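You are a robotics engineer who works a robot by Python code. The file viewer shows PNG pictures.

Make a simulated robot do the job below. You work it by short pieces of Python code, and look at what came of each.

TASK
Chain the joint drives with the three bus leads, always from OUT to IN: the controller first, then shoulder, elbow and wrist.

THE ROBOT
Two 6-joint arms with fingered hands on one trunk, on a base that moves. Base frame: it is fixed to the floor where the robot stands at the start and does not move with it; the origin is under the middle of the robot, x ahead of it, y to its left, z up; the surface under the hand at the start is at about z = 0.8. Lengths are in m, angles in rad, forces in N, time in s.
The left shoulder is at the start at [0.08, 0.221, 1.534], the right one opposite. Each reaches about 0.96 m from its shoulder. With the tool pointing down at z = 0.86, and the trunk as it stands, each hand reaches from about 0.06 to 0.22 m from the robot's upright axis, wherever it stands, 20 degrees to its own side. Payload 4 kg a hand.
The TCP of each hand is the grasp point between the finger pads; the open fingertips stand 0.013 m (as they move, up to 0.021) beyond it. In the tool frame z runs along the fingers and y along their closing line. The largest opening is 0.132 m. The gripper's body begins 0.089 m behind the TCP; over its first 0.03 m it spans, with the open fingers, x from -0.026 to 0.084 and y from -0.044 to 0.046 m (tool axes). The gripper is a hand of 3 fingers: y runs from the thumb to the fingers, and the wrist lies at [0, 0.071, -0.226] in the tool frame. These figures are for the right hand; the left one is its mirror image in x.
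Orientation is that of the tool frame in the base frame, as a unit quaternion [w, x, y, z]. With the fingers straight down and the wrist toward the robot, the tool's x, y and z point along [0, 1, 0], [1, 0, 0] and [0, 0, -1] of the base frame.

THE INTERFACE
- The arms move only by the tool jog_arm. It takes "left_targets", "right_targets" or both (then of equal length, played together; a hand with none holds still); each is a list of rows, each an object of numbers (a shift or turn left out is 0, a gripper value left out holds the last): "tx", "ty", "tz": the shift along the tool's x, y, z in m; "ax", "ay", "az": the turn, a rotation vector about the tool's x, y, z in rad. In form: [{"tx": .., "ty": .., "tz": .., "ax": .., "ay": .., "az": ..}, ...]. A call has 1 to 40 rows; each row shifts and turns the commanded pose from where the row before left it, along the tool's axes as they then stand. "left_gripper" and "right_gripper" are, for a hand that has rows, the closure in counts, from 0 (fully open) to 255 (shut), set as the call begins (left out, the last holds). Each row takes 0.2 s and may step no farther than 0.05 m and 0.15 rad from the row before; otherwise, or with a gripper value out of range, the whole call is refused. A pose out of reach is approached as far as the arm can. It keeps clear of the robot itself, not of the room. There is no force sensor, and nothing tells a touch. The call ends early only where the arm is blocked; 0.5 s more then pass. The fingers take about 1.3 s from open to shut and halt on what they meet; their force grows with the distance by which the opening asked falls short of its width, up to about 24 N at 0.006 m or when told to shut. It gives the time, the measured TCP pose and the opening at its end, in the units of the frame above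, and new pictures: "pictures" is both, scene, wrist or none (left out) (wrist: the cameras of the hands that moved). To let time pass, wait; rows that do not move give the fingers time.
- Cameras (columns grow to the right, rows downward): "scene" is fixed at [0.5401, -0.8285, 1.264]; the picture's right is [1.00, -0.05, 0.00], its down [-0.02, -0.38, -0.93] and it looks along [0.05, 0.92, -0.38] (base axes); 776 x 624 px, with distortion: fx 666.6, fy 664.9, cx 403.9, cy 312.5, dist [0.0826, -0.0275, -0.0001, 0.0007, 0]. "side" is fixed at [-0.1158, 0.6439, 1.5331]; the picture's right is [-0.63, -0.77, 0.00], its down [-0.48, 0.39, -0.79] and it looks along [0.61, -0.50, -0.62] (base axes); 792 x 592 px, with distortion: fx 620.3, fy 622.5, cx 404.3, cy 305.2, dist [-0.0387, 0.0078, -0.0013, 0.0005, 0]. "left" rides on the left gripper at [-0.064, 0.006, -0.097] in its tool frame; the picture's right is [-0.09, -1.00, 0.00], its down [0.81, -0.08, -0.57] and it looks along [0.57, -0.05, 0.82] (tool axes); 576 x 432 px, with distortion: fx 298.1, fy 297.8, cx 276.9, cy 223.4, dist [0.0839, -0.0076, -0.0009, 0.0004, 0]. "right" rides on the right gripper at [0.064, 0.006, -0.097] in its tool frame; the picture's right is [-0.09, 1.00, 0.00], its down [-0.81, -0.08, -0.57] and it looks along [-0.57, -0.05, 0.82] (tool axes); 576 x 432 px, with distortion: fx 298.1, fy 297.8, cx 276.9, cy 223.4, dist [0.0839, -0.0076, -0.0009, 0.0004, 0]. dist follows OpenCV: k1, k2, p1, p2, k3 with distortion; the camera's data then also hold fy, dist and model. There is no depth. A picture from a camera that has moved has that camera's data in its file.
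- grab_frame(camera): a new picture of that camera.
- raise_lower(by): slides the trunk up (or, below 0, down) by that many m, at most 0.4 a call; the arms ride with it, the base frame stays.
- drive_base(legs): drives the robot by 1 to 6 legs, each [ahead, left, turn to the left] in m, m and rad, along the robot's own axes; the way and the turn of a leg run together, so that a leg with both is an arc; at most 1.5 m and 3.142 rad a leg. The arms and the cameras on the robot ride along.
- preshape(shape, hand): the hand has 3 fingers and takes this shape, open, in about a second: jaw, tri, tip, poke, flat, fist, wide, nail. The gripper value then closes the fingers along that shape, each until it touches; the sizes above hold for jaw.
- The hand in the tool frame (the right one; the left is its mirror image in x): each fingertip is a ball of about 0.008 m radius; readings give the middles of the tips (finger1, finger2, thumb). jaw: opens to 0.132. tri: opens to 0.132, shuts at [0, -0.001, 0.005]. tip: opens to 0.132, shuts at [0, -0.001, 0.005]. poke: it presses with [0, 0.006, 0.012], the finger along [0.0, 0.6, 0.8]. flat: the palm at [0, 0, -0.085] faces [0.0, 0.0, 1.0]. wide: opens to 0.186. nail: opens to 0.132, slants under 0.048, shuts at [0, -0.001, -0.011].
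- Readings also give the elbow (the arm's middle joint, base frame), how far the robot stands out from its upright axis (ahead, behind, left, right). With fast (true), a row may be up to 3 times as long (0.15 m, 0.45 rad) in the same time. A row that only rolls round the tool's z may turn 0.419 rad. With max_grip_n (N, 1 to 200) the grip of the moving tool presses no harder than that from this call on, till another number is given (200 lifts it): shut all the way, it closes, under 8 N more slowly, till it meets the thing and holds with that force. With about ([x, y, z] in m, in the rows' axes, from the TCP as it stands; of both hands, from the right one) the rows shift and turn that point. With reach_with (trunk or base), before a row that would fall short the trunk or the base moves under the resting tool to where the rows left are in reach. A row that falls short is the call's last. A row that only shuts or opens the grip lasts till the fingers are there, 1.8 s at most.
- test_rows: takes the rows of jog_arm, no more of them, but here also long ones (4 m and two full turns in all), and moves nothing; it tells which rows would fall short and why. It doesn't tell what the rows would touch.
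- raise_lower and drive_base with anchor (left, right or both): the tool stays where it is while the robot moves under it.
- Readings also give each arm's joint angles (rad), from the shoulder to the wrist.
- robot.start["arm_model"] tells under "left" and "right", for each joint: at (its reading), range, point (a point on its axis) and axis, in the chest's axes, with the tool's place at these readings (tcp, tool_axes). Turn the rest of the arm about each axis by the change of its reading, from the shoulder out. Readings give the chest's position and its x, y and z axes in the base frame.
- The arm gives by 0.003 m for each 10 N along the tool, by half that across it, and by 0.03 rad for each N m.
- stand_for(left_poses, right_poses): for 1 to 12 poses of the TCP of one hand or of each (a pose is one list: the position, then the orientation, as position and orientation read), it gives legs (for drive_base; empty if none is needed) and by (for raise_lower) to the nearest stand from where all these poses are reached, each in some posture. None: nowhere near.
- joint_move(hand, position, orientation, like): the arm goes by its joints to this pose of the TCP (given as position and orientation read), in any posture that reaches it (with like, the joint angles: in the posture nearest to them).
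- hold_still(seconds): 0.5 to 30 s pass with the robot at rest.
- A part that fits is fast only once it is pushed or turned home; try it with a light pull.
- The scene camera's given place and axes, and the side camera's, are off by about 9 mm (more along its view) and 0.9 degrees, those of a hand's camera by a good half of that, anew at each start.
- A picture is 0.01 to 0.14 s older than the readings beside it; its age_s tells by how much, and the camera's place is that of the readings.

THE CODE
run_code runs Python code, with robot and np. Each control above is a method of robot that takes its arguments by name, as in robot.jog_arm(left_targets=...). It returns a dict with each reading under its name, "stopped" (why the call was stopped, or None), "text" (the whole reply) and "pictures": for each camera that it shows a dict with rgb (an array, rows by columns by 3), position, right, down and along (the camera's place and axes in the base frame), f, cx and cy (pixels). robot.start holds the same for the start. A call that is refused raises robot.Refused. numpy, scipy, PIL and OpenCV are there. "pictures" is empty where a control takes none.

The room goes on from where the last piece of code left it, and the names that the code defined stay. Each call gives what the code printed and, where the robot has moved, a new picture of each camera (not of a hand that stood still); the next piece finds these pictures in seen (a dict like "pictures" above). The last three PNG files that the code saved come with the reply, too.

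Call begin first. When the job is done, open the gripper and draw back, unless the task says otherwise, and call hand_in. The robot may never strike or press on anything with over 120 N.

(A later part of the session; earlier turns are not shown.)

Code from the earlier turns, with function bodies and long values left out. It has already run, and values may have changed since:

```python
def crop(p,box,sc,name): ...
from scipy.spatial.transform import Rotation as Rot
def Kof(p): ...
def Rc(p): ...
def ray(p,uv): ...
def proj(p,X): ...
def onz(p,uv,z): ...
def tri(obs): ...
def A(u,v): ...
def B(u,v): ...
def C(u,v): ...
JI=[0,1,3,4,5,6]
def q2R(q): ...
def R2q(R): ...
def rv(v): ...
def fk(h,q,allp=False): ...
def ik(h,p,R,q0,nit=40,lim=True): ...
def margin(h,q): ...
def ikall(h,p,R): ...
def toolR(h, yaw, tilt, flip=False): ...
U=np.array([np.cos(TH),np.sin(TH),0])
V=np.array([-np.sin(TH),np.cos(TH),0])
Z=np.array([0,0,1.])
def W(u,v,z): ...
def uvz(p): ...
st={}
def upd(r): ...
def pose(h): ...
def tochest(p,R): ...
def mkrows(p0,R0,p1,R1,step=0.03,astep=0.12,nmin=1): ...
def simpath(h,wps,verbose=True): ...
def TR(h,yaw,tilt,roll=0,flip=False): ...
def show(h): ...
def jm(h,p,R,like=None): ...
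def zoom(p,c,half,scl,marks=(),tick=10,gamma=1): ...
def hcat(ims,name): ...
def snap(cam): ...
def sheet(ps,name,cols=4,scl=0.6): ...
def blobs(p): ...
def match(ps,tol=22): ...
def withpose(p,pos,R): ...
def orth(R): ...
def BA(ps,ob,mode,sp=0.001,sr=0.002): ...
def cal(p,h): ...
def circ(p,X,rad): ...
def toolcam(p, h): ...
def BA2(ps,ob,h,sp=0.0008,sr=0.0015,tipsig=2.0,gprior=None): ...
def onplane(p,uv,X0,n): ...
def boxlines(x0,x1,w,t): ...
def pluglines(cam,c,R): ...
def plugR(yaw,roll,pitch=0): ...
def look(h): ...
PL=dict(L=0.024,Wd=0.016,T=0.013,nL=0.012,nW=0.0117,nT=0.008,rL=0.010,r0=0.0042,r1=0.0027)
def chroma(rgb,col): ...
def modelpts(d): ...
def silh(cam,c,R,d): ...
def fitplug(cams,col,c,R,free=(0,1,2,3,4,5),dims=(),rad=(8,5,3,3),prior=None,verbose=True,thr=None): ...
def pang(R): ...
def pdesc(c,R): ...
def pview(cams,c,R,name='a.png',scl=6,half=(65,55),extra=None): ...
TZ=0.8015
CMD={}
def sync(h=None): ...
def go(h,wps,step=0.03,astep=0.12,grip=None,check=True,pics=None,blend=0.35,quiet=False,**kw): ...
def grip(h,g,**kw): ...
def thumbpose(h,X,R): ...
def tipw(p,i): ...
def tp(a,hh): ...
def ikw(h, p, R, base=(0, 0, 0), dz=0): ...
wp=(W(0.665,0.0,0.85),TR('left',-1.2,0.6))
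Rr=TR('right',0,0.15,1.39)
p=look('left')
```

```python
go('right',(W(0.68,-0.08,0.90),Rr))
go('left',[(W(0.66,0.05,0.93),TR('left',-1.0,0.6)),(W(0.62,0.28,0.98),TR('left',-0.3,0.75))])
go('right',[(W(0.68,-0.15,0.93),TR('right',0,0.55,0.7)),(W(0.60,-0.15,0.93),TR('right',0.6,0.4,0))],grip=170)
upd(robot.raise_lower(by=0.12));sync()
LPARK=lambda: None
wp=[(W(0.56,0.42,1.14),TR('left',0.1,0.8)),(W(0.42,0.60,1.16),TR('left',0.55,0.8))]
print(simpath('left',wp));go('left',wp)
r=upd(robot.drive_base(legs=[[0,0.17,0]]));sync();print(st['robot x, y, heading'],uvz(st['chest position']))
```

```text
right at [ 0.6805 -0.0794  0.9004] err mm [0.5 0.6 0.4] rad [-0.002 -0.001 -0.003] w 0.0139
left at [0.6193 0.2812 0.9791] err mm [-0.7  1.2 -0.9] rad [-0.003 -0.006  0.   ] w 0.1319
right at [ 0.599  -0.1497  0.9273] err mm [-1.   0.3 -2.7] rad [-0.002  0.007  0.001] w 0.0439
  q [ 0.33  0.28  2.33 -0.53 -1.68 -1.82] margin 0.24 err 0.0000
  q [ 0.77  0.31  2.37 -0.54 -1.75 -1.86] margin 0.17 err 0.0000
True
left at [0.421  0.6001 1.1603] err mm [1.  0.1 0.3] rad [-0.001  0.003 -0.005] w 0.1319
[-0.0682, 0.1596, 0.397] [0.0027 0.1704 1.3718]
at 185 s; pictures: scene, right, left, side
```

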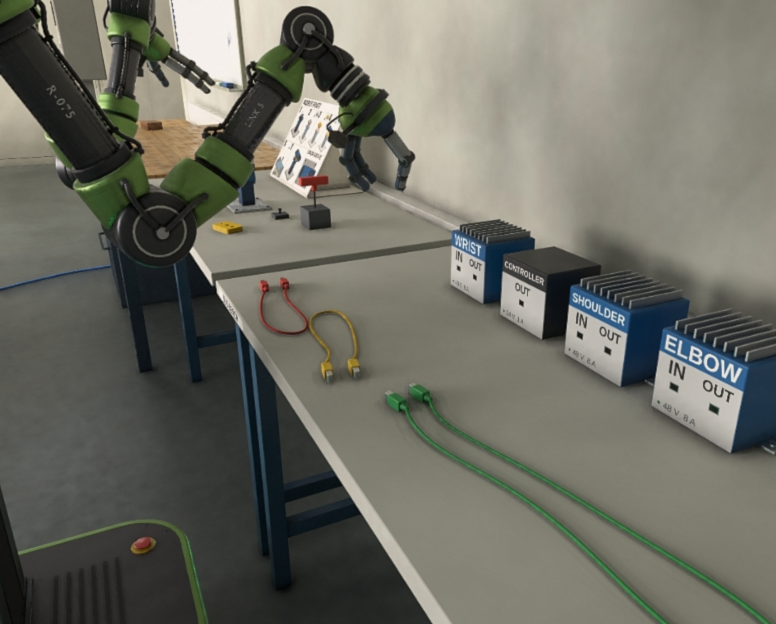

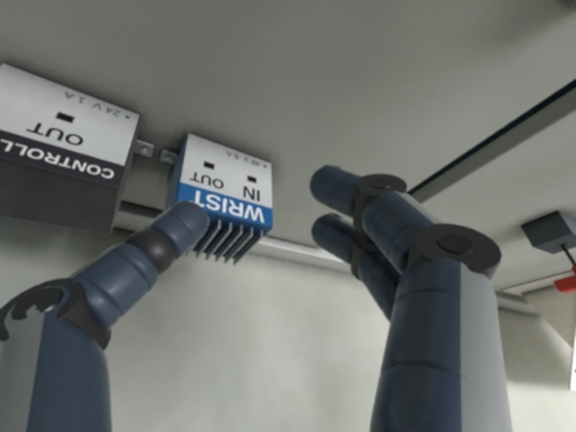

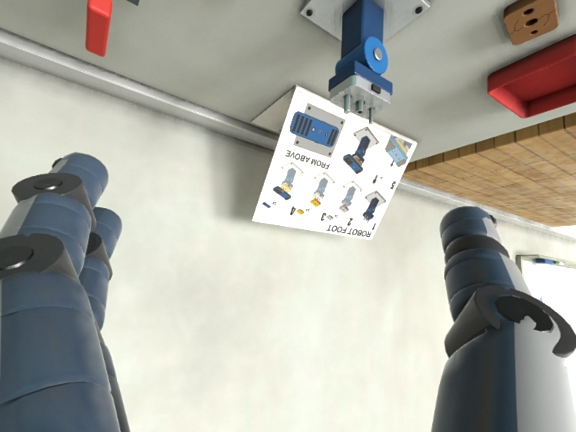

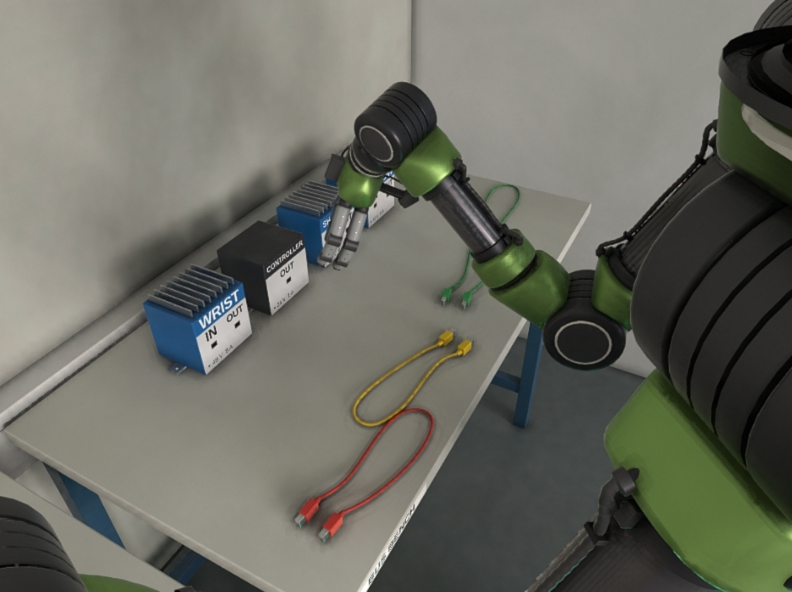

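```python
wp=[(W(0.55,0.2,0.95),TR('right',1.2,0.3)),(W(0.52,0.275,0.86),TR('right',1.57,0.1))]
print(simpath('right',wp));go('right',wp,grip=0);p=look('right')
def ontable(c2,R2): return [(c2[2]-TZ-0.5*(PL['Wd']*abs(R2[2,1])+PL['T']*abs(R2[2,2])))/0.0003]
r1=fitplug([p],'r',W(0.485,0.271,0.8093),plugR(1.55,np.pi/2),free=(0,1,5),rad=(12,8,5,3))
r2=fitplug([p],'r',W(0.4475,0.2753,0.8093),plugR(1.5,np.pi/2),free=(0,1,5),rad=(12,8,5,3))
zoom(p,(288,180),(288,180),2,marks=pluglines(p,*r1)+pluglines(p,*r2),tick=50).save('a.png')
```

```text
q [-0.51  0.24  1.88 -0.36 -1.46 -2.23] margin 0.30 err 0.0000
  q [-0.68  0.28  1.58 -0.37 -1.26 -2.42] margin 0.30 err 0.0000
True
right at [0.5195 0.2757 0.8606] err mm [-0.5  0.7  0.6] rad [-0.     0.002 -0.006] w 0.1308
fit n [71] med 0.49 c [0.4864 0.2734 0.8093] yaw,roll,pitch [1.528 1.571 0.   ] {}
fit n [76] med 0.55 c [0.4462 0.2757 0.8093] yaw,roll,pitch [1.492 1.571 0.   ] {}
at 189 s; pictures: scene, right, side, a.png
```

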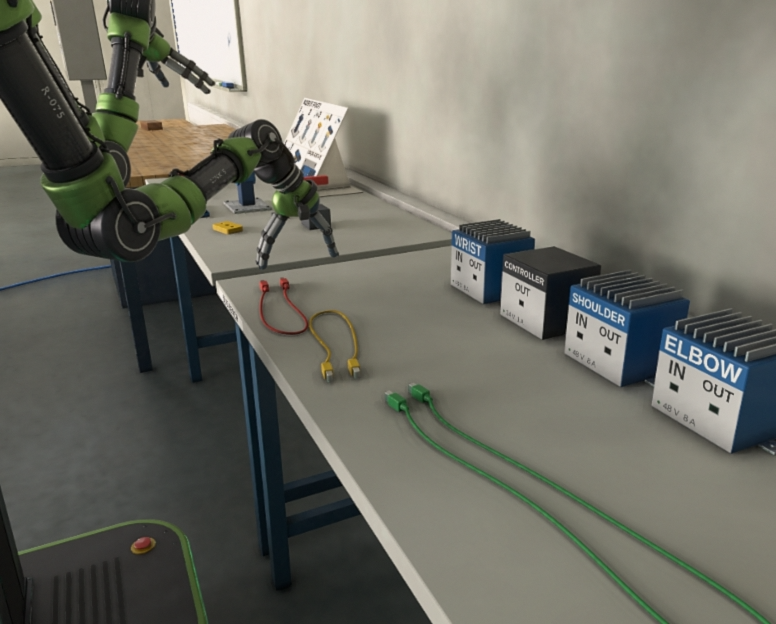

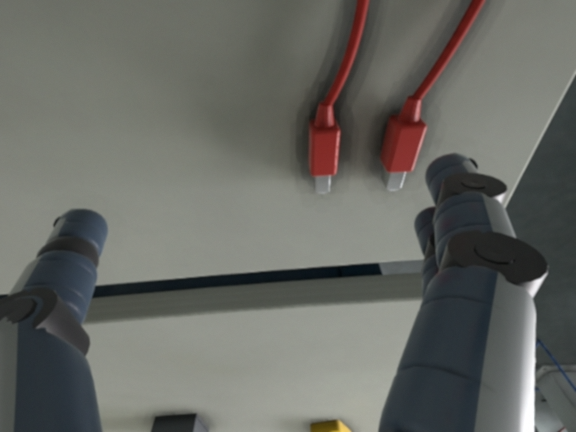

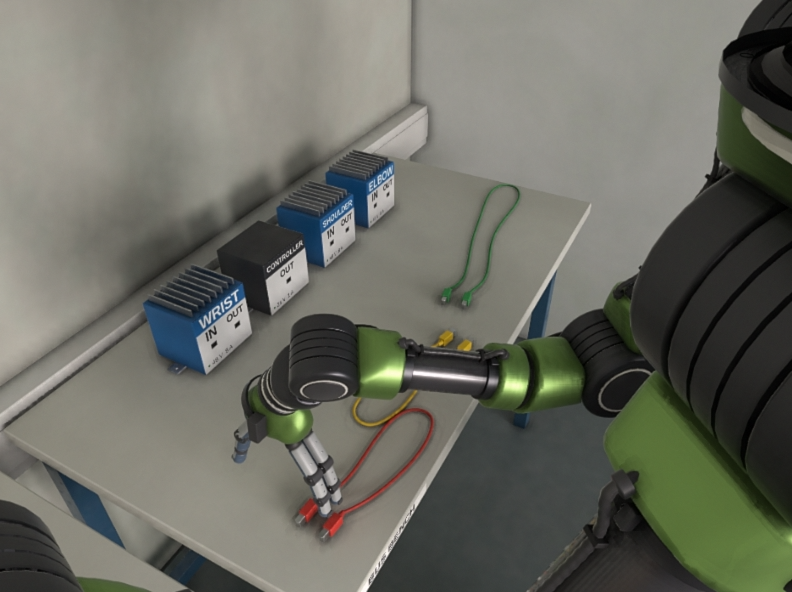

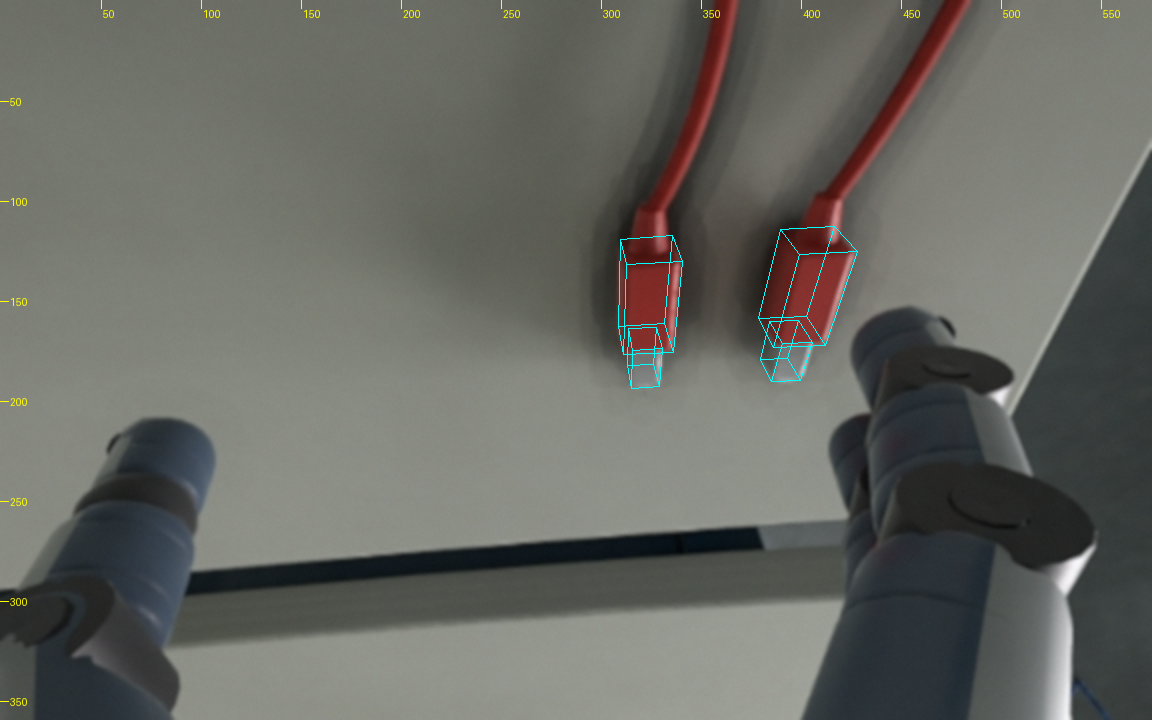

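```python
def at(X,R,t): return (np.array(X)-R@np.array(t),R)
Rg=TR('right',1.53,0.0);F=[0,0.074,0.005]
X=(r1[0]+r2[0])/2;X[2]=TZ+0.011;X-=0.003*V
d=-Rg[:,1]
go('right',[at(X+Z*0.03,Rg,F)]);go('right',at(X,Rg,F),step=0.008)
go('right',at(X+d*0.038,Rg,F),step=0.006,blend=0);p1=look('right')
go('right',[at(X+d*0.033,Rg,F),at(X+d*0.033+Z*0.035,Rg,F)],step=0.01)
go('right',(W(0.52,0.275,0.85),TR('right',1.53,0.05)),grip=190);p=look('right')
r1=fitplug([p],'r',r1[0]+d*0.031,r1[1],free=(0,1,5),rad=(20,12,8,5,3))
hcat([zoom(p1,(400,160),(130,130),2),zoom(p,(288,160),(188,130),2,marks=pluglines(p,*r1),tick=50)],'a.png')
```

```text
right at [0.5403 0.2688 0.8472] err mm [ 0.   0.2 -0.3] rad [0.    0.    0.001] w 0.1308
right at [0.5401 0.2675 0.8179] err mm [-0.2 -1.1  0.4] rad [0.    0.    0.001] w 0.1308
right at [0.5811 0.2667 0.817 ] err mm [ 2.9 -0.3 -0.5] rad [0.    0.    0.001] w 0.1308
right at [0.5736 0.2669 0.8527] err mm [ 0.4 -0.3  0.2] rad [-0.001 -0.003  0.001] w 0.1308
right at [0.521  0.2747 0.8505] err mm [ 1.  -0.3  0.5] rad [ 0.001  0.001 -0.001] w 0.084
fit n [71] med 0.8 c [0.5226 0.2687 0.8093] yaw,roll,pitch [1.405 1.571 0.   ] {}
at 197 s; pictures: scene, right, side, a.png
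```

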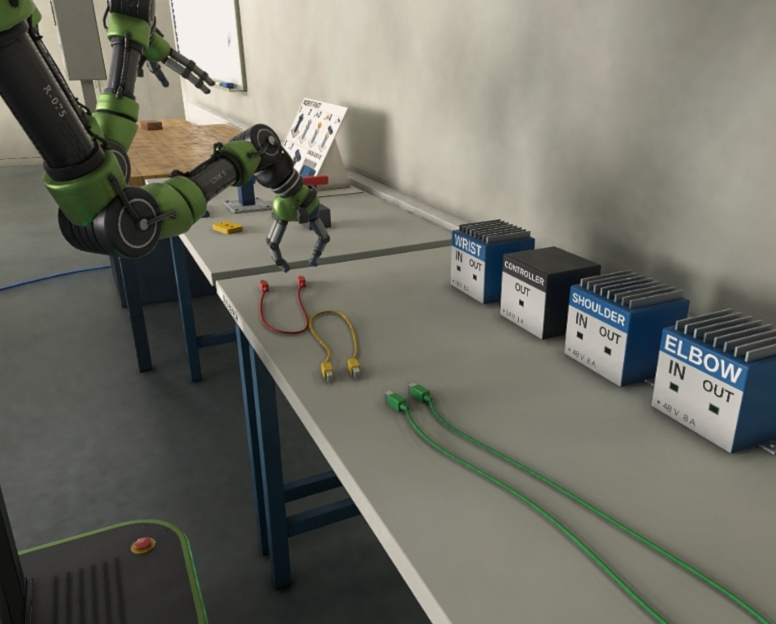

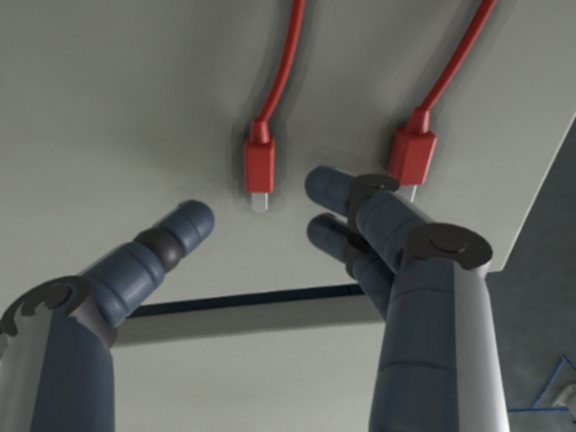

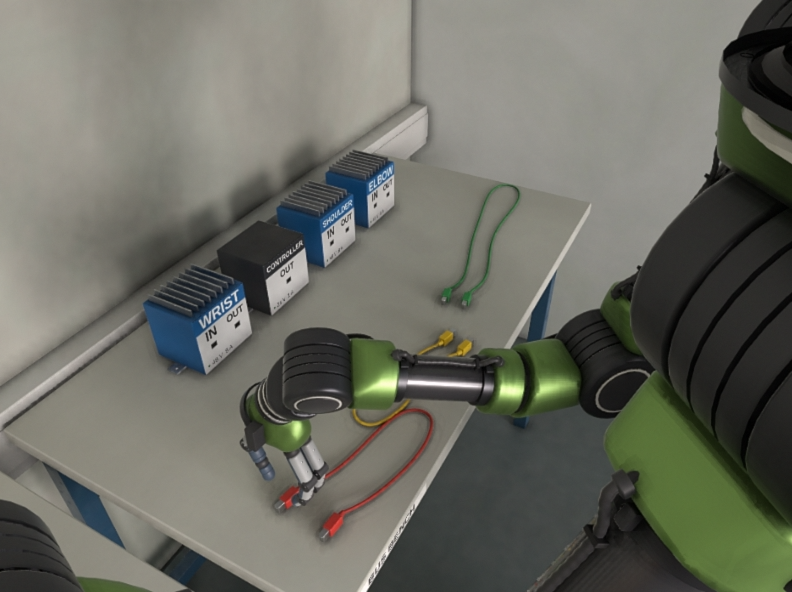

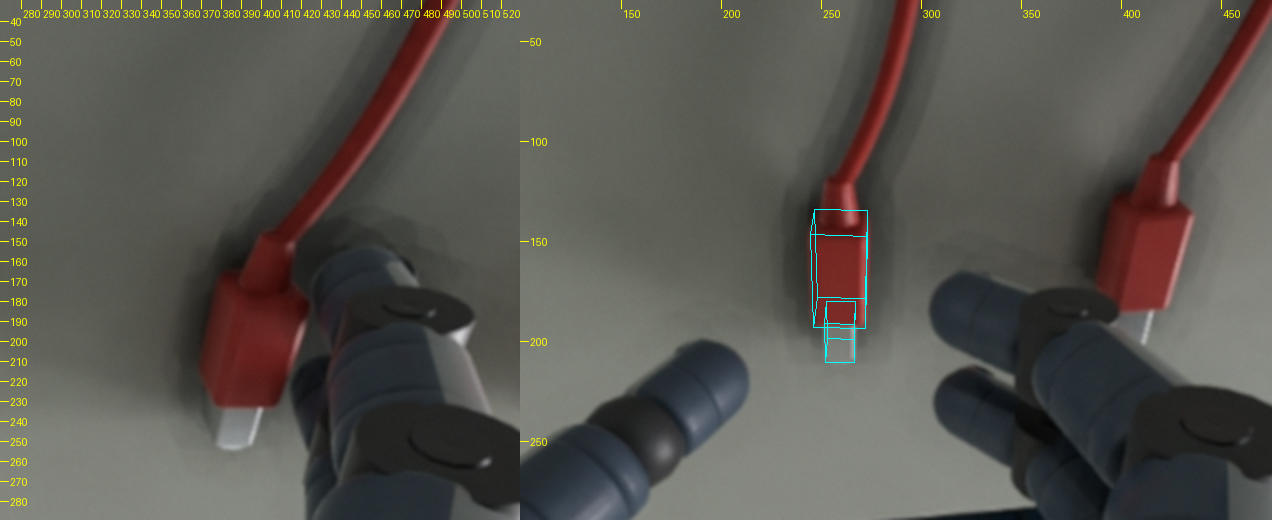

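```python
grip('right',205);upd(robot.hold_still(seconds=0.7))
yw=pang(r1[1])[0];Rg=TR('right',yw,0.08,-0.03)
def gpose(pl,Rg,back,hh):
    X=pl[0]-pl[1][:,0]*back;X=np.r_[X[:2],TZ+hh];return at(X,Rg,[0,-0.0005,0.0045])
go('right',gpose(r1,Rg,0.0065,0.028));p=look('right')
r1=fitplug([p],'r',*r1,free=(0,1,5));yw=pang(r1[1])[0];Rg=TR('right',yw,0.08,-0.03)
for hh in(0.016,0.013,0.0115,0.010):
    go('right',gpose(r1,Rg,0.0065,hh),step=0.004,blend=0.2 if hh>0.012 else 0);print(st['right_fingertips'])
p=look('right');pview([p],*r1,half=(90,70))
```

```text
grip 205 w 0.0267 [[0.0128, 0.021, 0.0048], [-0.0119, 0.0208, 0.0049], [0.0008, -0.0216, 0.0033]]
right at [0.5198 0.2638 0.8358] err mm [-1.   1.8  1.8] rad [0.004 0.001 0.002] w 0.0268
fit n [71] med 0.53 c [0.5224 0.2703 0.8093] yaw,roll,pitch [1.418 1.571 0.   ] {}
right at [0.5214 0.2634 0.8222] err mm [ 0.7 -0.2  0.2] rad [ 0.004  0.004 -0.005] w 0.0268
[[0.0128, 0.021, 0.0048], [-0.0119, 0.0208, 0.0049], [0.0008, -0.0216, 0.0033]]
right at [0.5221 0.263  0.8188] err mm [ 1.4 -0.6 -0.2] rad [ 0.004  0.001 -0.003] w 0.0268
[[0.0128, 0.021, 0.0048], [-0.0119, 0.0208, 0.0049], [0.0008, -0.0216, 0.0033]]
right at [0.5215 0.2635 0.8162] err mm [ 0.8 -0.1 -1.3] rad [ 0.004  0.001 -0.003] w 0.0268
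[[0.0128, 0.021, 0.0048], [-0.0119, 0.0208, 0.0049], [0.0008, -0.0216, 0.0033]]
right at [0.522  0.2624 0.8163] err mm [ 1.3 -1.2  0.3] rad [ 0.004  0.001 -0.003] w 0.0268
[[0.0128, 0.021, 0.0048], [-0.0119, 0.0208, 0.0049], [0.0008, -0.0216, 0.0033]]
at 203 s; pictures: scene, right, side, a.png
```

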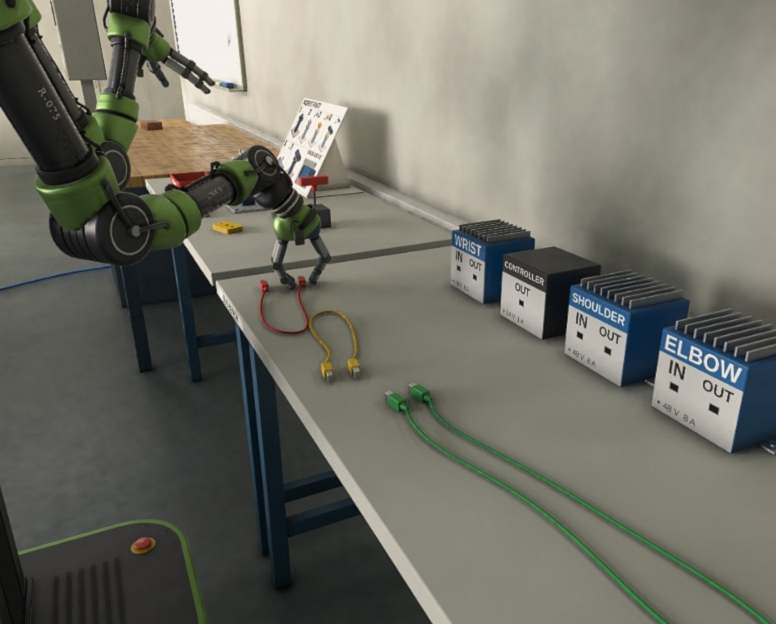

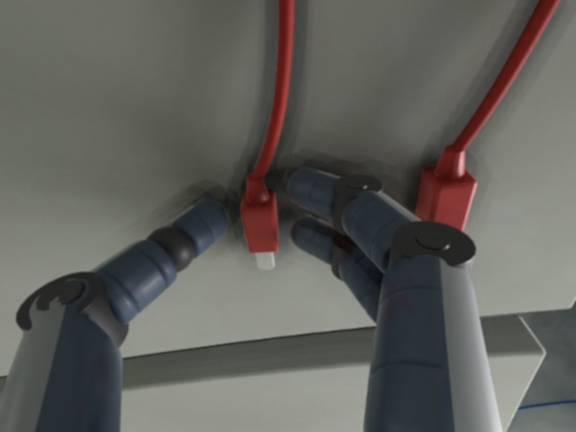

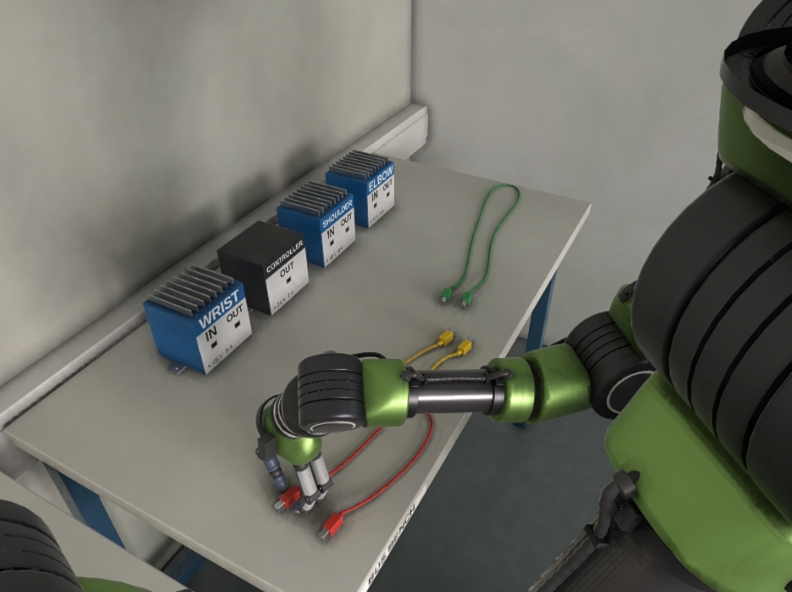

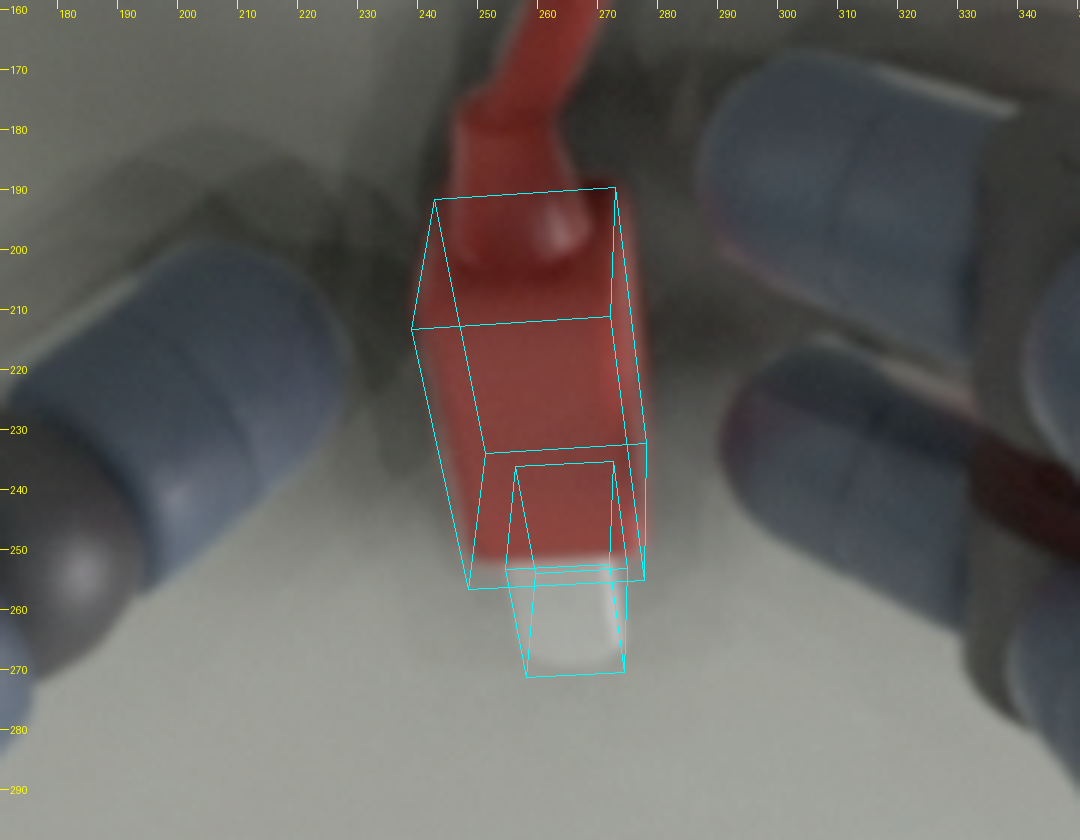

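```python
for hh in(0.009,0.008,0.007,0.006):
    go('right',gpose(r1,Rg,0.0065,hh),step=0.004,blend=0);print(hh,st['right_fingertips'])
    if pose('right')[0][2]-CMD['right'][0][2]>0.0018: break
```

```text
right at [0.5221 0.2625 0.8165] err mm [ 1.4 -1.1  1.5] rad [-0.003 -0.003 -0.003] w 0.0264
0.009 [[0.0128, 0.021, 0.0048], [-0.0119, 0.0208, 0.0049], [0.0008, -0.0216, 0.0033]]
right at [0.5219 0.2626 0.8163] err mm [ 1.2 -1.   2.3] rad [-0.006 -0.002 -0.003] w 0.0264
0.008 [[0.0128, 0.021, 0.0048], [-0.0119, 0.0208, 0.0049], [0.0008, -0.0216, 0.0033]]
at 204 s; pictures: scene, side
```

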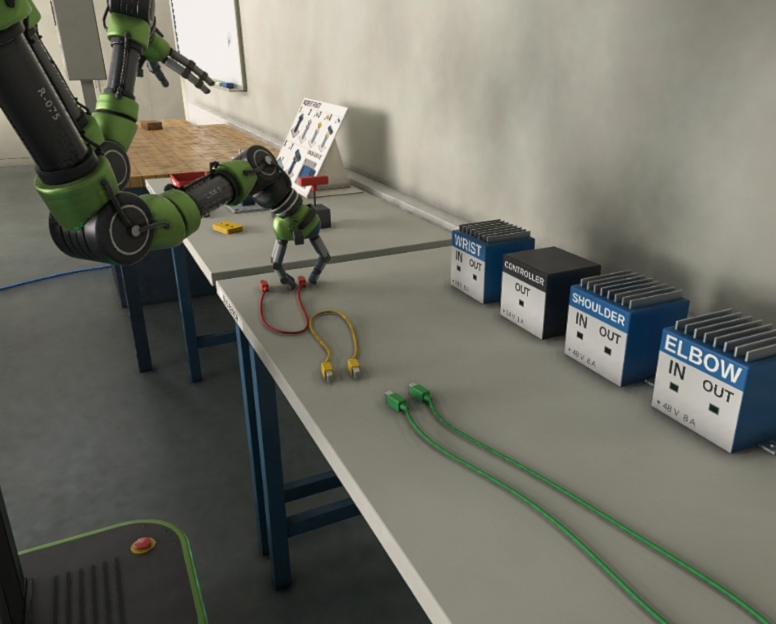

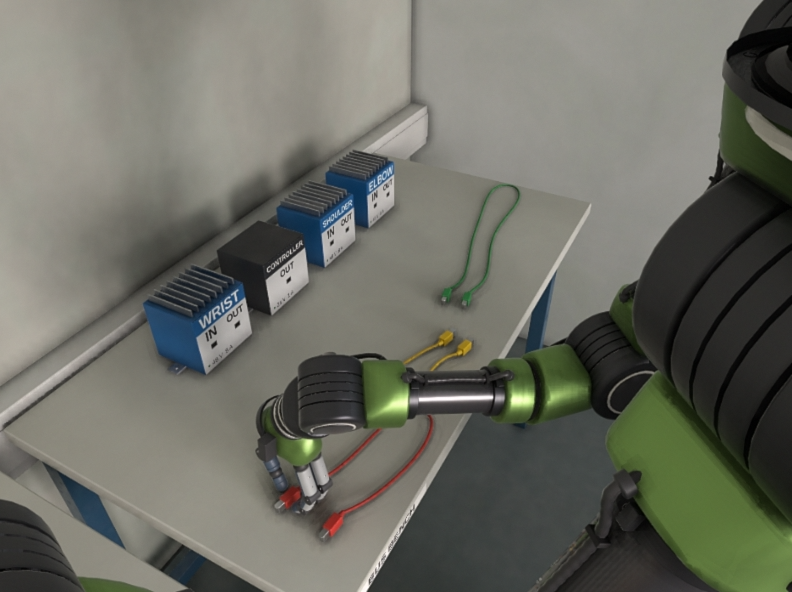

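```python
go('right',gpose(r1,Rg,0.0065,0.0103),blend=0)
grip('right',255,max_grip_n=14);p1=look('right');print(st['right_fingertips'],st['right_grip_width'])
go('right',(CMD['right'][0]+Z*0.04,Rg),step=0.008);p=look('right');print(st['right_fingertips'],st['right_grip_width'])
def inhand(p,col,ct,Rt_,**kw):
    tc=toolcam(p,p['h']);c,R=fitplug([tc],col,ct,Rt_,verbose=False,**kw)
    sx=-1 if p['h']=='right' else 1
    ax=R[:,0];print('in hand c',np.round(c*1000,1),'axis',ax,'wide',R[:,1],'thin',R[:,2]);return c,R
def rawlook(h):
    upd(robot.hold_still(seconds=0.5));p=snap(h);p['tips']=np.array(st[h+'_fingertips']);p['h']=h;return p
tp_,tR=gpose(r1,Rg,0.0065,0.0103)
H=inhand(p,'r',tR.T@(r1[0]-tp_),tR.T@r1[1])
tc=toolcam(p,'right')
hcat([zoom(p1,(260,220),(70,70),5,gamma=0.7),zoom(p,(260,220),(70,70),5,marks=pluglines(tc,*H),gamma=0.7)],'a.png')
```

```text
right at [0.5224 0.2626 0.8167] err mm [ 1.7 -1.1  0.4] rad [-0.006 -0.002 -0.003] w 0.0265
grip 255 w 0.0115 [[0.0124, 0.0118, 0.0054], [-0.0119, 0.0115, 0.0055], [0.0, -0.0132, 0.0022]]
[[0.0124, 0.0118, 0.0054], [-0.0119, 0.0115, 0.0055], [0.0, -0.0132, 0.0022]] 0.011
right at [0.5216 0.2631 0.8555] err mm [ 0.9 -0.5 -0.8] rad [-0.002 -0.005 -0.004] w 0.0109
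[[0.0124, 0.0118, 0.0054], [-0.0119, 0.0115, 0.0055], [0.0, -0.0132, 0.0022]] 0.0109
in hand c [-4.4 -0.2  4.9] axis [-0.9955 -0.0945 -0.0073] wide [ 0.0071  0.0031 -1.    ] thin [ 0.0945 -0.9955 -0.0024]
at 209 s; pictures: scene, right, side, a.png
```

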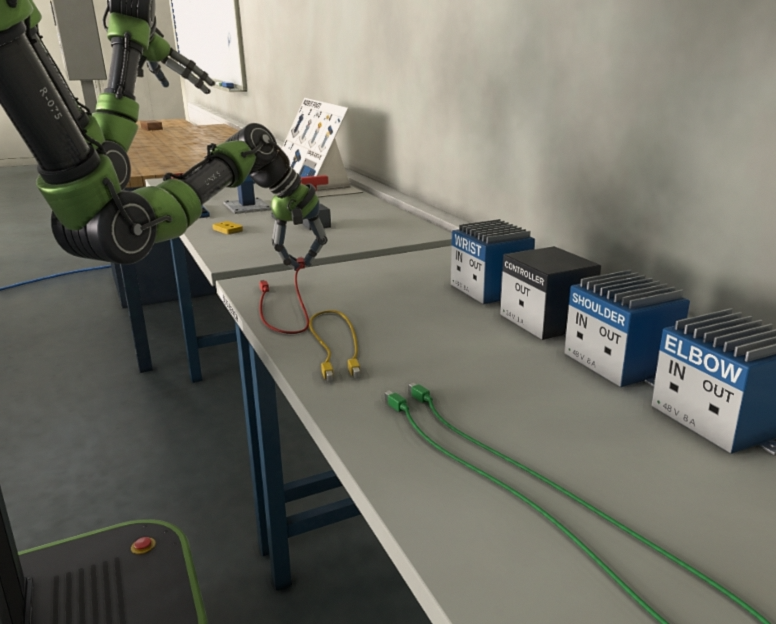

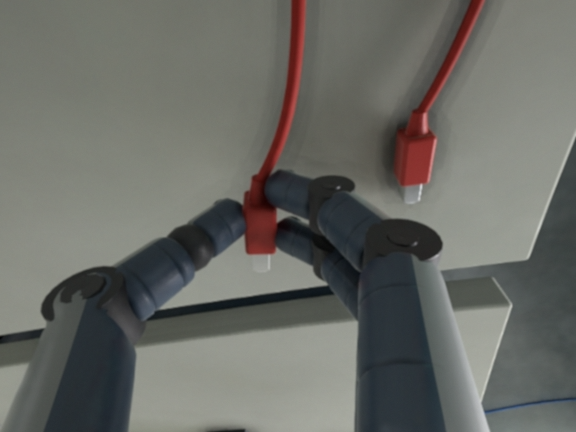

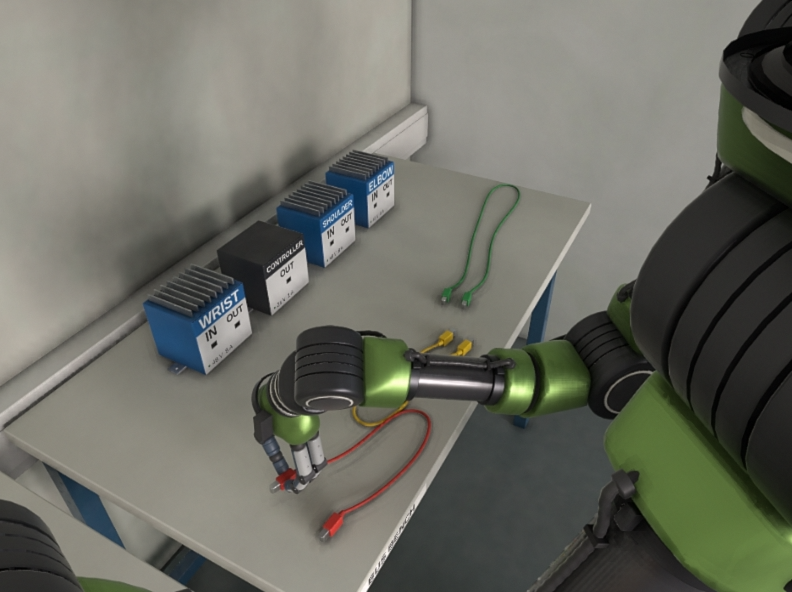

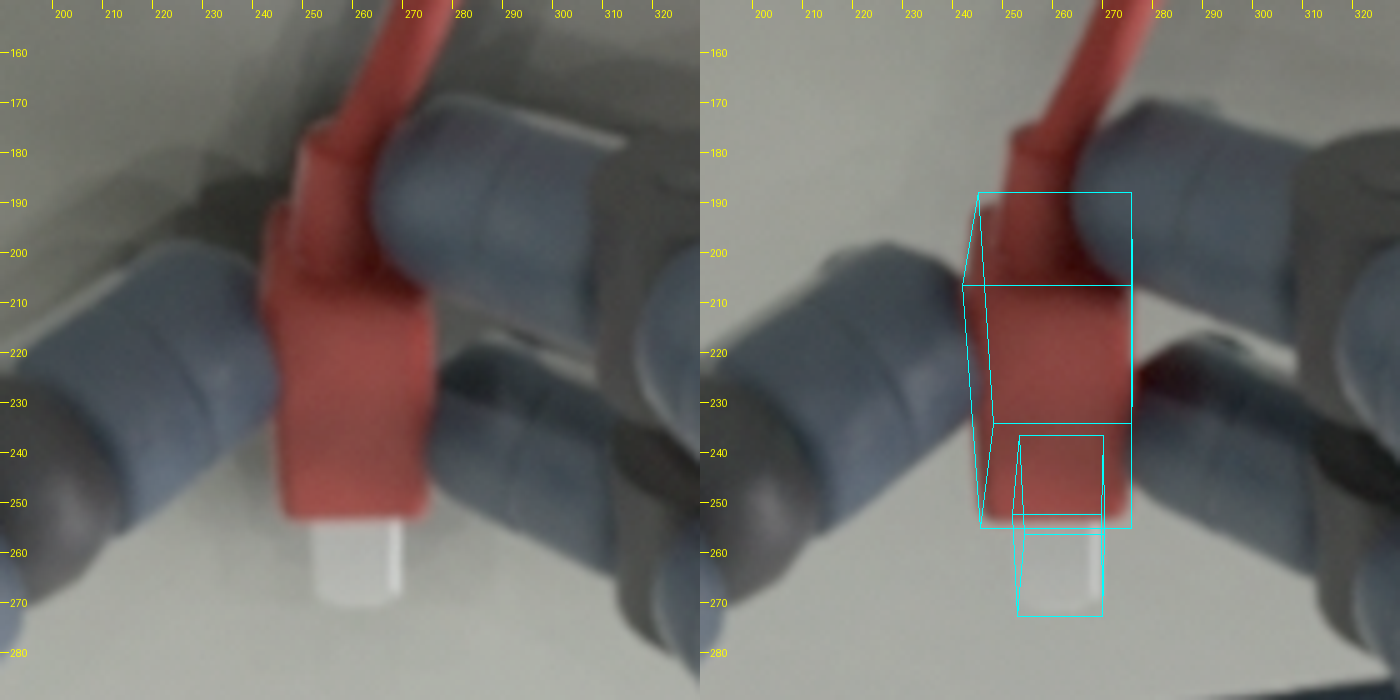

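```python
wp=[(W(0.54,0.25,0.92),TR('right',1.3,0.2)),(W(0.60,0.14,0.94),TR('right',0.6,0.4))]
print(simpath('right',wp));go('right',wp,step=0.02)
r=upd(robot.drive_base(legs=[[0.06,-0.15,0]]));sync();print(uvz(st['chest position']),st['stands out']);show('right')
```

```text
q [-0.62  0.3   1.73 -0.42 -1.43 -2.24] margin 0.58 err 0.0000
  q [-0.45  0.26  1.79 -0.63 -1.55 -1.73] margin 0.45 err 0.0000
True
right at [0.601  0.1397 0.9395] err mm [ 1.  -0.3 -0.5] rad [-0.002  0.001  0.002] w 0.0109
[0.0639 0.0242 1.3727] [0.633, 0.29, 0.681, 0.317]
right uvz [ 0.6633 -0.0057  0.939 ] z-axis [ 0.3197  0.2208 -0.9214] x [-0.7587 -0.5229 -0.3885] q [-0.45   0.26   1.803 -0.635 -1.562 -1.737] w 0.0109
at 213 s; pictures: scene, right, left, side
```

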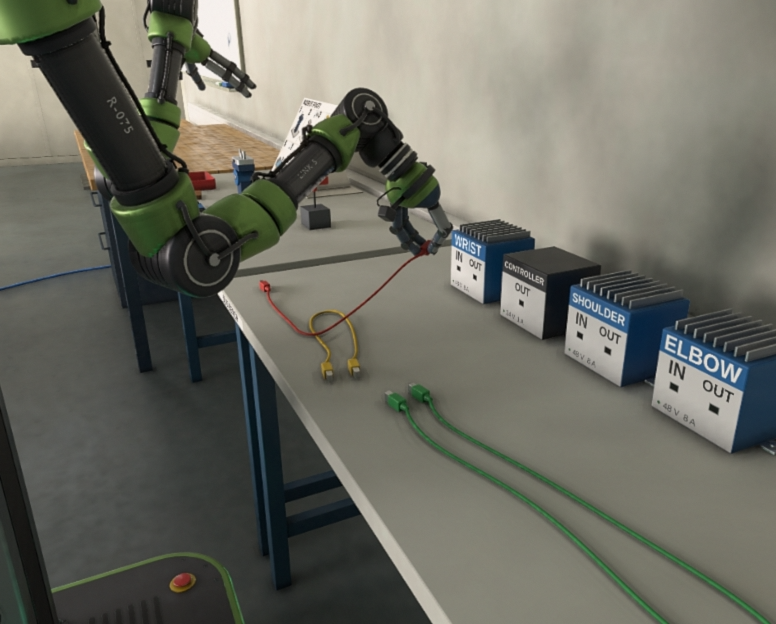

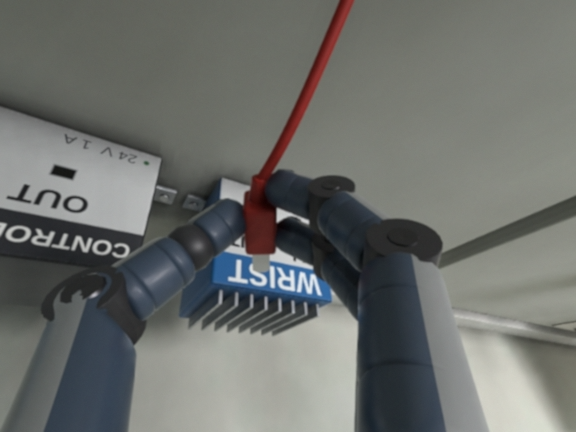

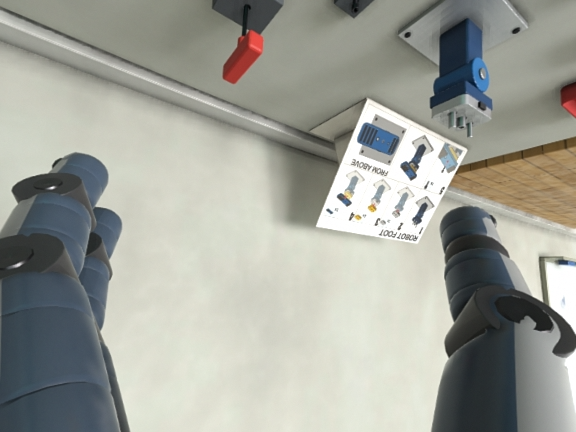

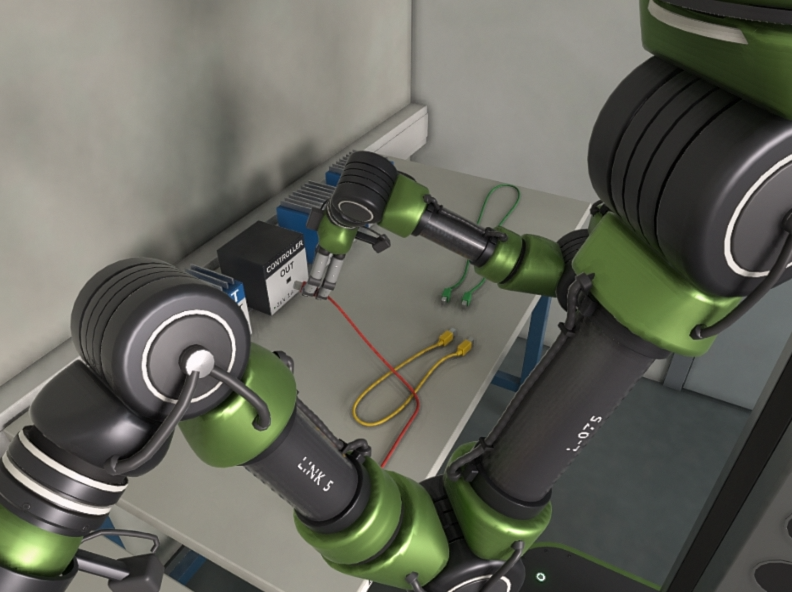

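```python
wp=[(W(0.60,0.46,1.14),TR('left',0.1,0.8)),(W(0.68,0.30,1.10),TR('left',-0.5,0.75))]
print(simpath('left',wp));go('left',wp)
wp=[(W(0.70,-0.05,0.95),TR('right',0.2,0.55,0.6)),(W(0.72,-0.09,0.97),TR('right',0,0.3,1.0)),(W(0.72,-0.10,0.99),TR('right',0,0.05,1.36))]
print(simpath('right',wp));go('right',wp,step=0.02)
upd(robot.raise_lower(by=-0.11));sync()
wp=[(W(0.72,0.08,0.93),TR('left',-0.9,0.6)),(W(0.715,-0.035,0.875),TR('left',-1.25,0.6))]
print(simpath('left',wp));go('left',wp);show('right');print(st['left_elbow'],st['right_elbow'])
```

```text
q [ 0.39  0.25  2.36 -0.48 -1.68 -1.85] margin 0.17 err 0.0000
  q [ 0.17  0.27  2.19 -0.18 -1.5  -2.04] margin 0.17 err 0.0000
True
left at [0.6783 0.2986 1.0979] err mm [-1.7 -1.4 -2.1] rad [-0.001  0.002  0.   ] w 0.1319
  q [-0.15  0.28  1.78 -0.15 -1.63 -1.32] margin 0.37 err 0.0000
  q [ 0.08  0.41  1.56  0.29 -1.76 -1.33] margin 0.25 err 0.0000
  q [ 0.2   0.58  1.18  0.68 -1.8  -1.57] margin 0.21 err 0.0000
True
right at [ 0.7186 -0.1005  0.9915] err mm [-1.4 -0.5  1.5] rad [0.001 0.003 0.003] w 0.0107
  q [-0.24  0.38  1.88 -0.24 -1.4  -2.08] margin 0.38 err 0.0000
  q [-0.37  0.41  1.64 -0.08 -1.17 -2.24] margin 0.38 err 0.0000
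True
STOPPED: stopped in row 13 (left hand): the arm was blocked; the commanded pose is now the measured one
left at [ 0.7153 -0.0157  0.8785] err mm [ 0.3 19.3  3.5] rad [ 0.024 -0.024  0.193] w 0.1304
right uvz [ 0.7227 -0.1028  0.8771] z-axis [ 0.0474  0.977  -0.2077] x [-0.9989  0.0476 -0.0037] q [ 0.197  0.565  1.208  0.675 -1.81  -1.562] w 0.0107
[0.1971, 0.2794, 0.9265] [0.4344, -0.0797, 0.9706]
at 226 s; pictures: scene, right, left, side
```

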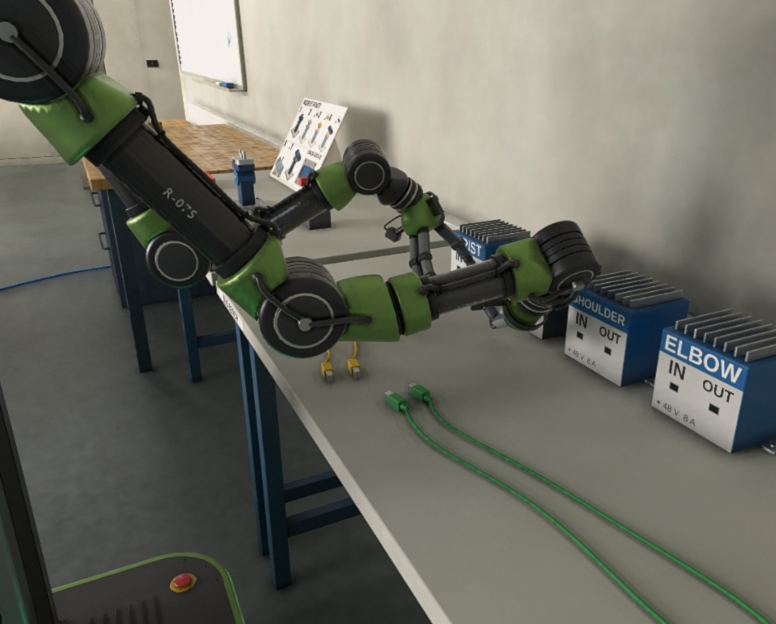

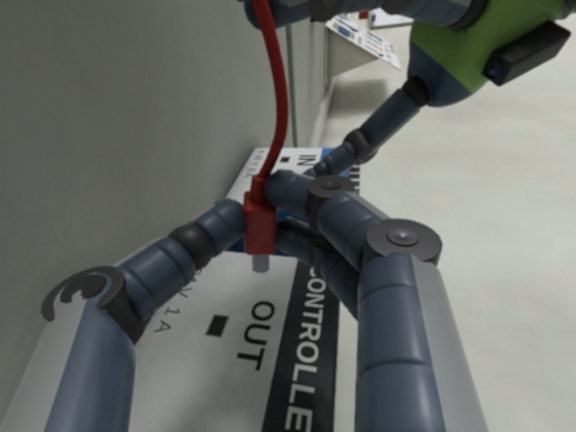

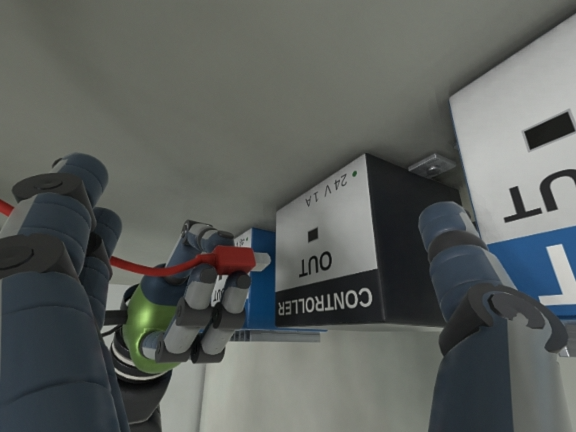

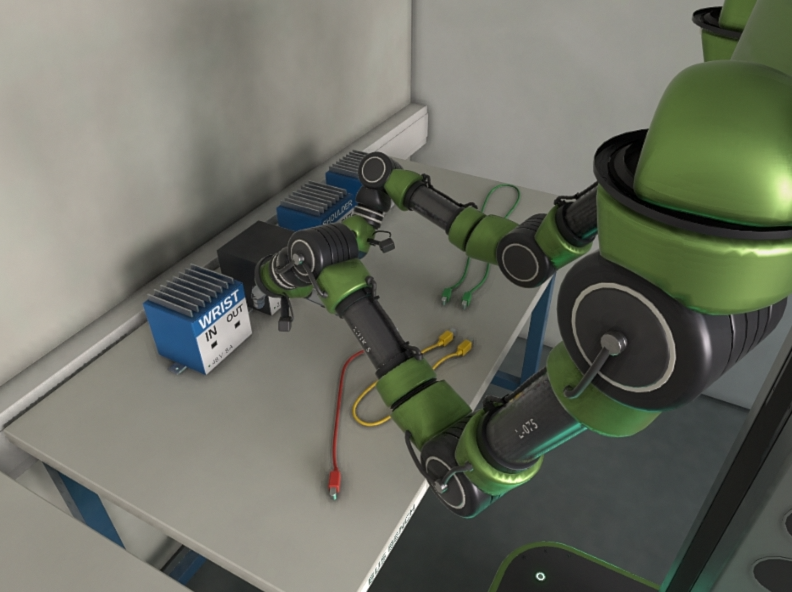

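```python
BOXV={'w':0.080,'c':-0.0995,'s':-0.2795,'e':-0.4595}
def faceu(v): return 0.7987-0.012*(v+0.0995)
def handsph(h,w):
    k=np.clip((w-0.012)/0.12,0,1);y=w/2+0.0085;sx=1 if h=='right' else -1
    S=[(0,-y,0.004,0.0095),(0,-(0.028+0.040*k),-0.014-0.004*k,0.010),(0,-(0.043+0.017*k),-0.042,0.012),(0,-(0.035+0.008*k),-0.068,0.011)]
    for x in(-0.012,0.012):
        S+=[(x,y,0.005,0.0095),(x,0.034+0.037*k,-0.008-0.01*k,0.011),(x,0.050+0.014*k,-0.042,0.0135),(x,0.044+0.006*k,-0.068,0.012)]
    S+=[(0,-0.018,-0.113,0.027),(0,0.02,-0.113,0.027),(sx*0.071,0.006,-0.103,0.016),(sx*0.05,0.006,-0.125,0.010),(0,0.015,-0.155,0.038),(0,0.071,-0.226,0.052)]
    return np.array(S)
def envdist(P,rad):
    Q=uvz(P);d=np.where(Q[:,0]>0.383,Q[:,2]-TZ,np.hypot(Q[:,0]-0.383,np.maximum(Q[:,2]-TZ,0)))-rad
    db=1.0-Q[:,0]-rad
    for k,v in BOXV.items():
        lo=np.array([faceu(v),v-0.061,0.7]);hi=np.array([faceu(v)+0.12,v+0.061,0.912 if k=='c' else 0.926])
        e=np.maximum(lo-Q,Q-hi);db=np.minimum(db,np.linalg.norm(np.maximum(e,0),axis=1)+np.minimum(e.max(1),0)-rad)
    return d,db
def armsph(h,q,p,R,w,ch=None):
    S=handsph(h,w);P=S[:,:3]@R.T+p;rad=S[:,3]
    CA,cp=ch or (np.array(st['chest axes']).T,np.array(st['chest position']))
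    js=np.array(fk(h,q,True))@CA.T+cp;el,wr=js[2],js[4]
    A=np.array([el]+[el+(wr-el)*t for t in(0.3,0.5,0.7)]+[el+(js[1]-el)*t for t in(0.3,0.6)])
    return np.vstack([P,A]),np.r_[rad,0.065,0.05,0.045,0.045,0.055,0.055]
def simpath(h,wps,verbose=True,w=None,clr=(0.003,0.003,0.004)):
    p0,R0=pose(h);q=np.array(st[h+'_joint angles']);worst=9;we=0;o='left' if h=='right' else 'right'
    Po,ro=armsph(o,np.array(st[o+'_joint angles']),*pose(o),st[o+'_grip_width'])
    ws={st[h+'_grip_width']}|({w} if w is not None else set());ok=True
    def dist(q,p,R):
        out=[]
        for w_ in ws:
            P,rad=armsph(h,q,p,R,w_);d,db=envdist(P,rad);do=(np.linalg.norm(P[:,None]-Po[None],axis=2)-rad[:,None]-ro[None]).min(1);out.append([d,db,do])
        return np.min(out,0)
    d0=dist(q,p0,R0).min(1);lim=np.minimum(clr,d0-0.0015)
    for p1,R1 in wps:
        wv=Rot.from_matrix(R0.T@R1).as_rotvec();n=max(2,int(np.linalg.norm(p1-p0)/0.012),int(np.linalg.norm(wv)/0.07));dm=np.full(3,9.);who=[0,0,0]
        for i in range(1,n+1):
            p,R=p0+(p1-p0)*i/n,R0@rv(wv*i/n)
            q,e=ik(h,*tochest(p,R),q);worst=min(worst,margin(h,q));we=max(we,e);d=dist(q,p,R)
            for j in range(3):
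                if d[j].min()<dm[j]:dm[j]=d[j].min();who[j]=int(d[j].argmin())
        p0,R0=p1,R1;ok&=bool((dm>=lim).all())
        if verbose: print('  q',np.round(q[JI],2),'margin %.2f err %.4f'%(worst,we),'clear table/box/arm mm',np.round(dm*1000),who)
    return we<2e-3 and ok
def go(h,wps,step=0.03,astep=0.12,grip=None,check=True,pics=None,blend=0.35,quiet=False,clr=(0.003,0.003,0.004),**kw):
    if not isinstance(wps,list): wps=[wps]
    w=None if grip is None else 0.132*(1-grip/255)
    if check and not simpath(h,wps,False,w,clr):
        simpath(h,wps,True,w,clr); raise Exception('path not ok')
    p0,R0=CMD[h];rows=[]
    if np.linalg.norm(p0-pose(h)[0])>0.02: print('resync');sync(h);p0,R0=CMD[h]
    for p1,R1 in wps:
        rows+=mkrows(p0,R0,p1,R1,step,astep);p0,R0=p1,R1
    for k in range(0,len(rows),40):
        a={h+'_targets':rows[k:k+40]};a.update(kw)
        if grip is not None:a[h+'_gripper']=grip
        r=upd(robot.jog_arm(**a))
        if r['stopped']:break
    p,R=pose(h);e=uvz(p-p0)*1000;w=Rot.from_matrix(R@R0.T).as_rotvec()
    if r['stopped']: sync(h);raise Exception('stopped')
    else: CMD[h]=(p0+blend*(p-p0),rv(blend*w)@R0)
    if not quiet:print(h,'at',uvz(p),'err mm',np.round(e,1),'rad',np.round(uvz(w),3),'w',st[h+'_grip_width'])
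    return r
sync('left');pl_,Rl=pose('left')
go('left',(pl_-0.025*U+0.008*V,Rl),step=0.01,check=False)
pL=look('left');pR=look('right')
def toworld(p,H):
    tc=toolcam(p,p['h']);Rw=orth(Rc(p))@orth(Rc(tc)).T
    return p['position']+Rw@(H[0]-tc['position']),Rw@H[1]
def totool(p,c,R):
    tc=toolcam(p,p['h']);Rw=orth(Rc(p))@orth(Rc(tc)).T
    return Rw.T@(c-p['position'])+tc['position'],Rw.T@R
cw,Rw=toworld(pR,H);print(pdesc(cw,Rw))
cw,Rw=fitplug([pL,pR],'r',cw,Rw);pview([pL,pR],cw,Rw,half=(55,55),scl=7);print(totool(pR,cw,Rw))
```

```text
left at [0.6859 0.0026 0.8805] err mm [-4.4 10.3  2. ] rad [-0.002  0.005 -0.041] w 0.1316
c [ 0.7246 -0.0906  0.8792] yaw,roll,pitch [-0.069  2.925 -0.084]
fit n [18, 23] med 0.41 c [ 0.7272 -0.0878  0.8765] yaw,roll,pitch [-0.288  2.861 -0.13 ] {}
(array([-0.0069, -0.0023,  0.0083]), array([[-0.9607,  0.1975,  0.1951],
       [-0.1845,  0.0709, -0.9803],
       [-0.2074, -0.9777, -0.0317]]))
at 229 s; pictures: scene, right, left, side, a.png
```

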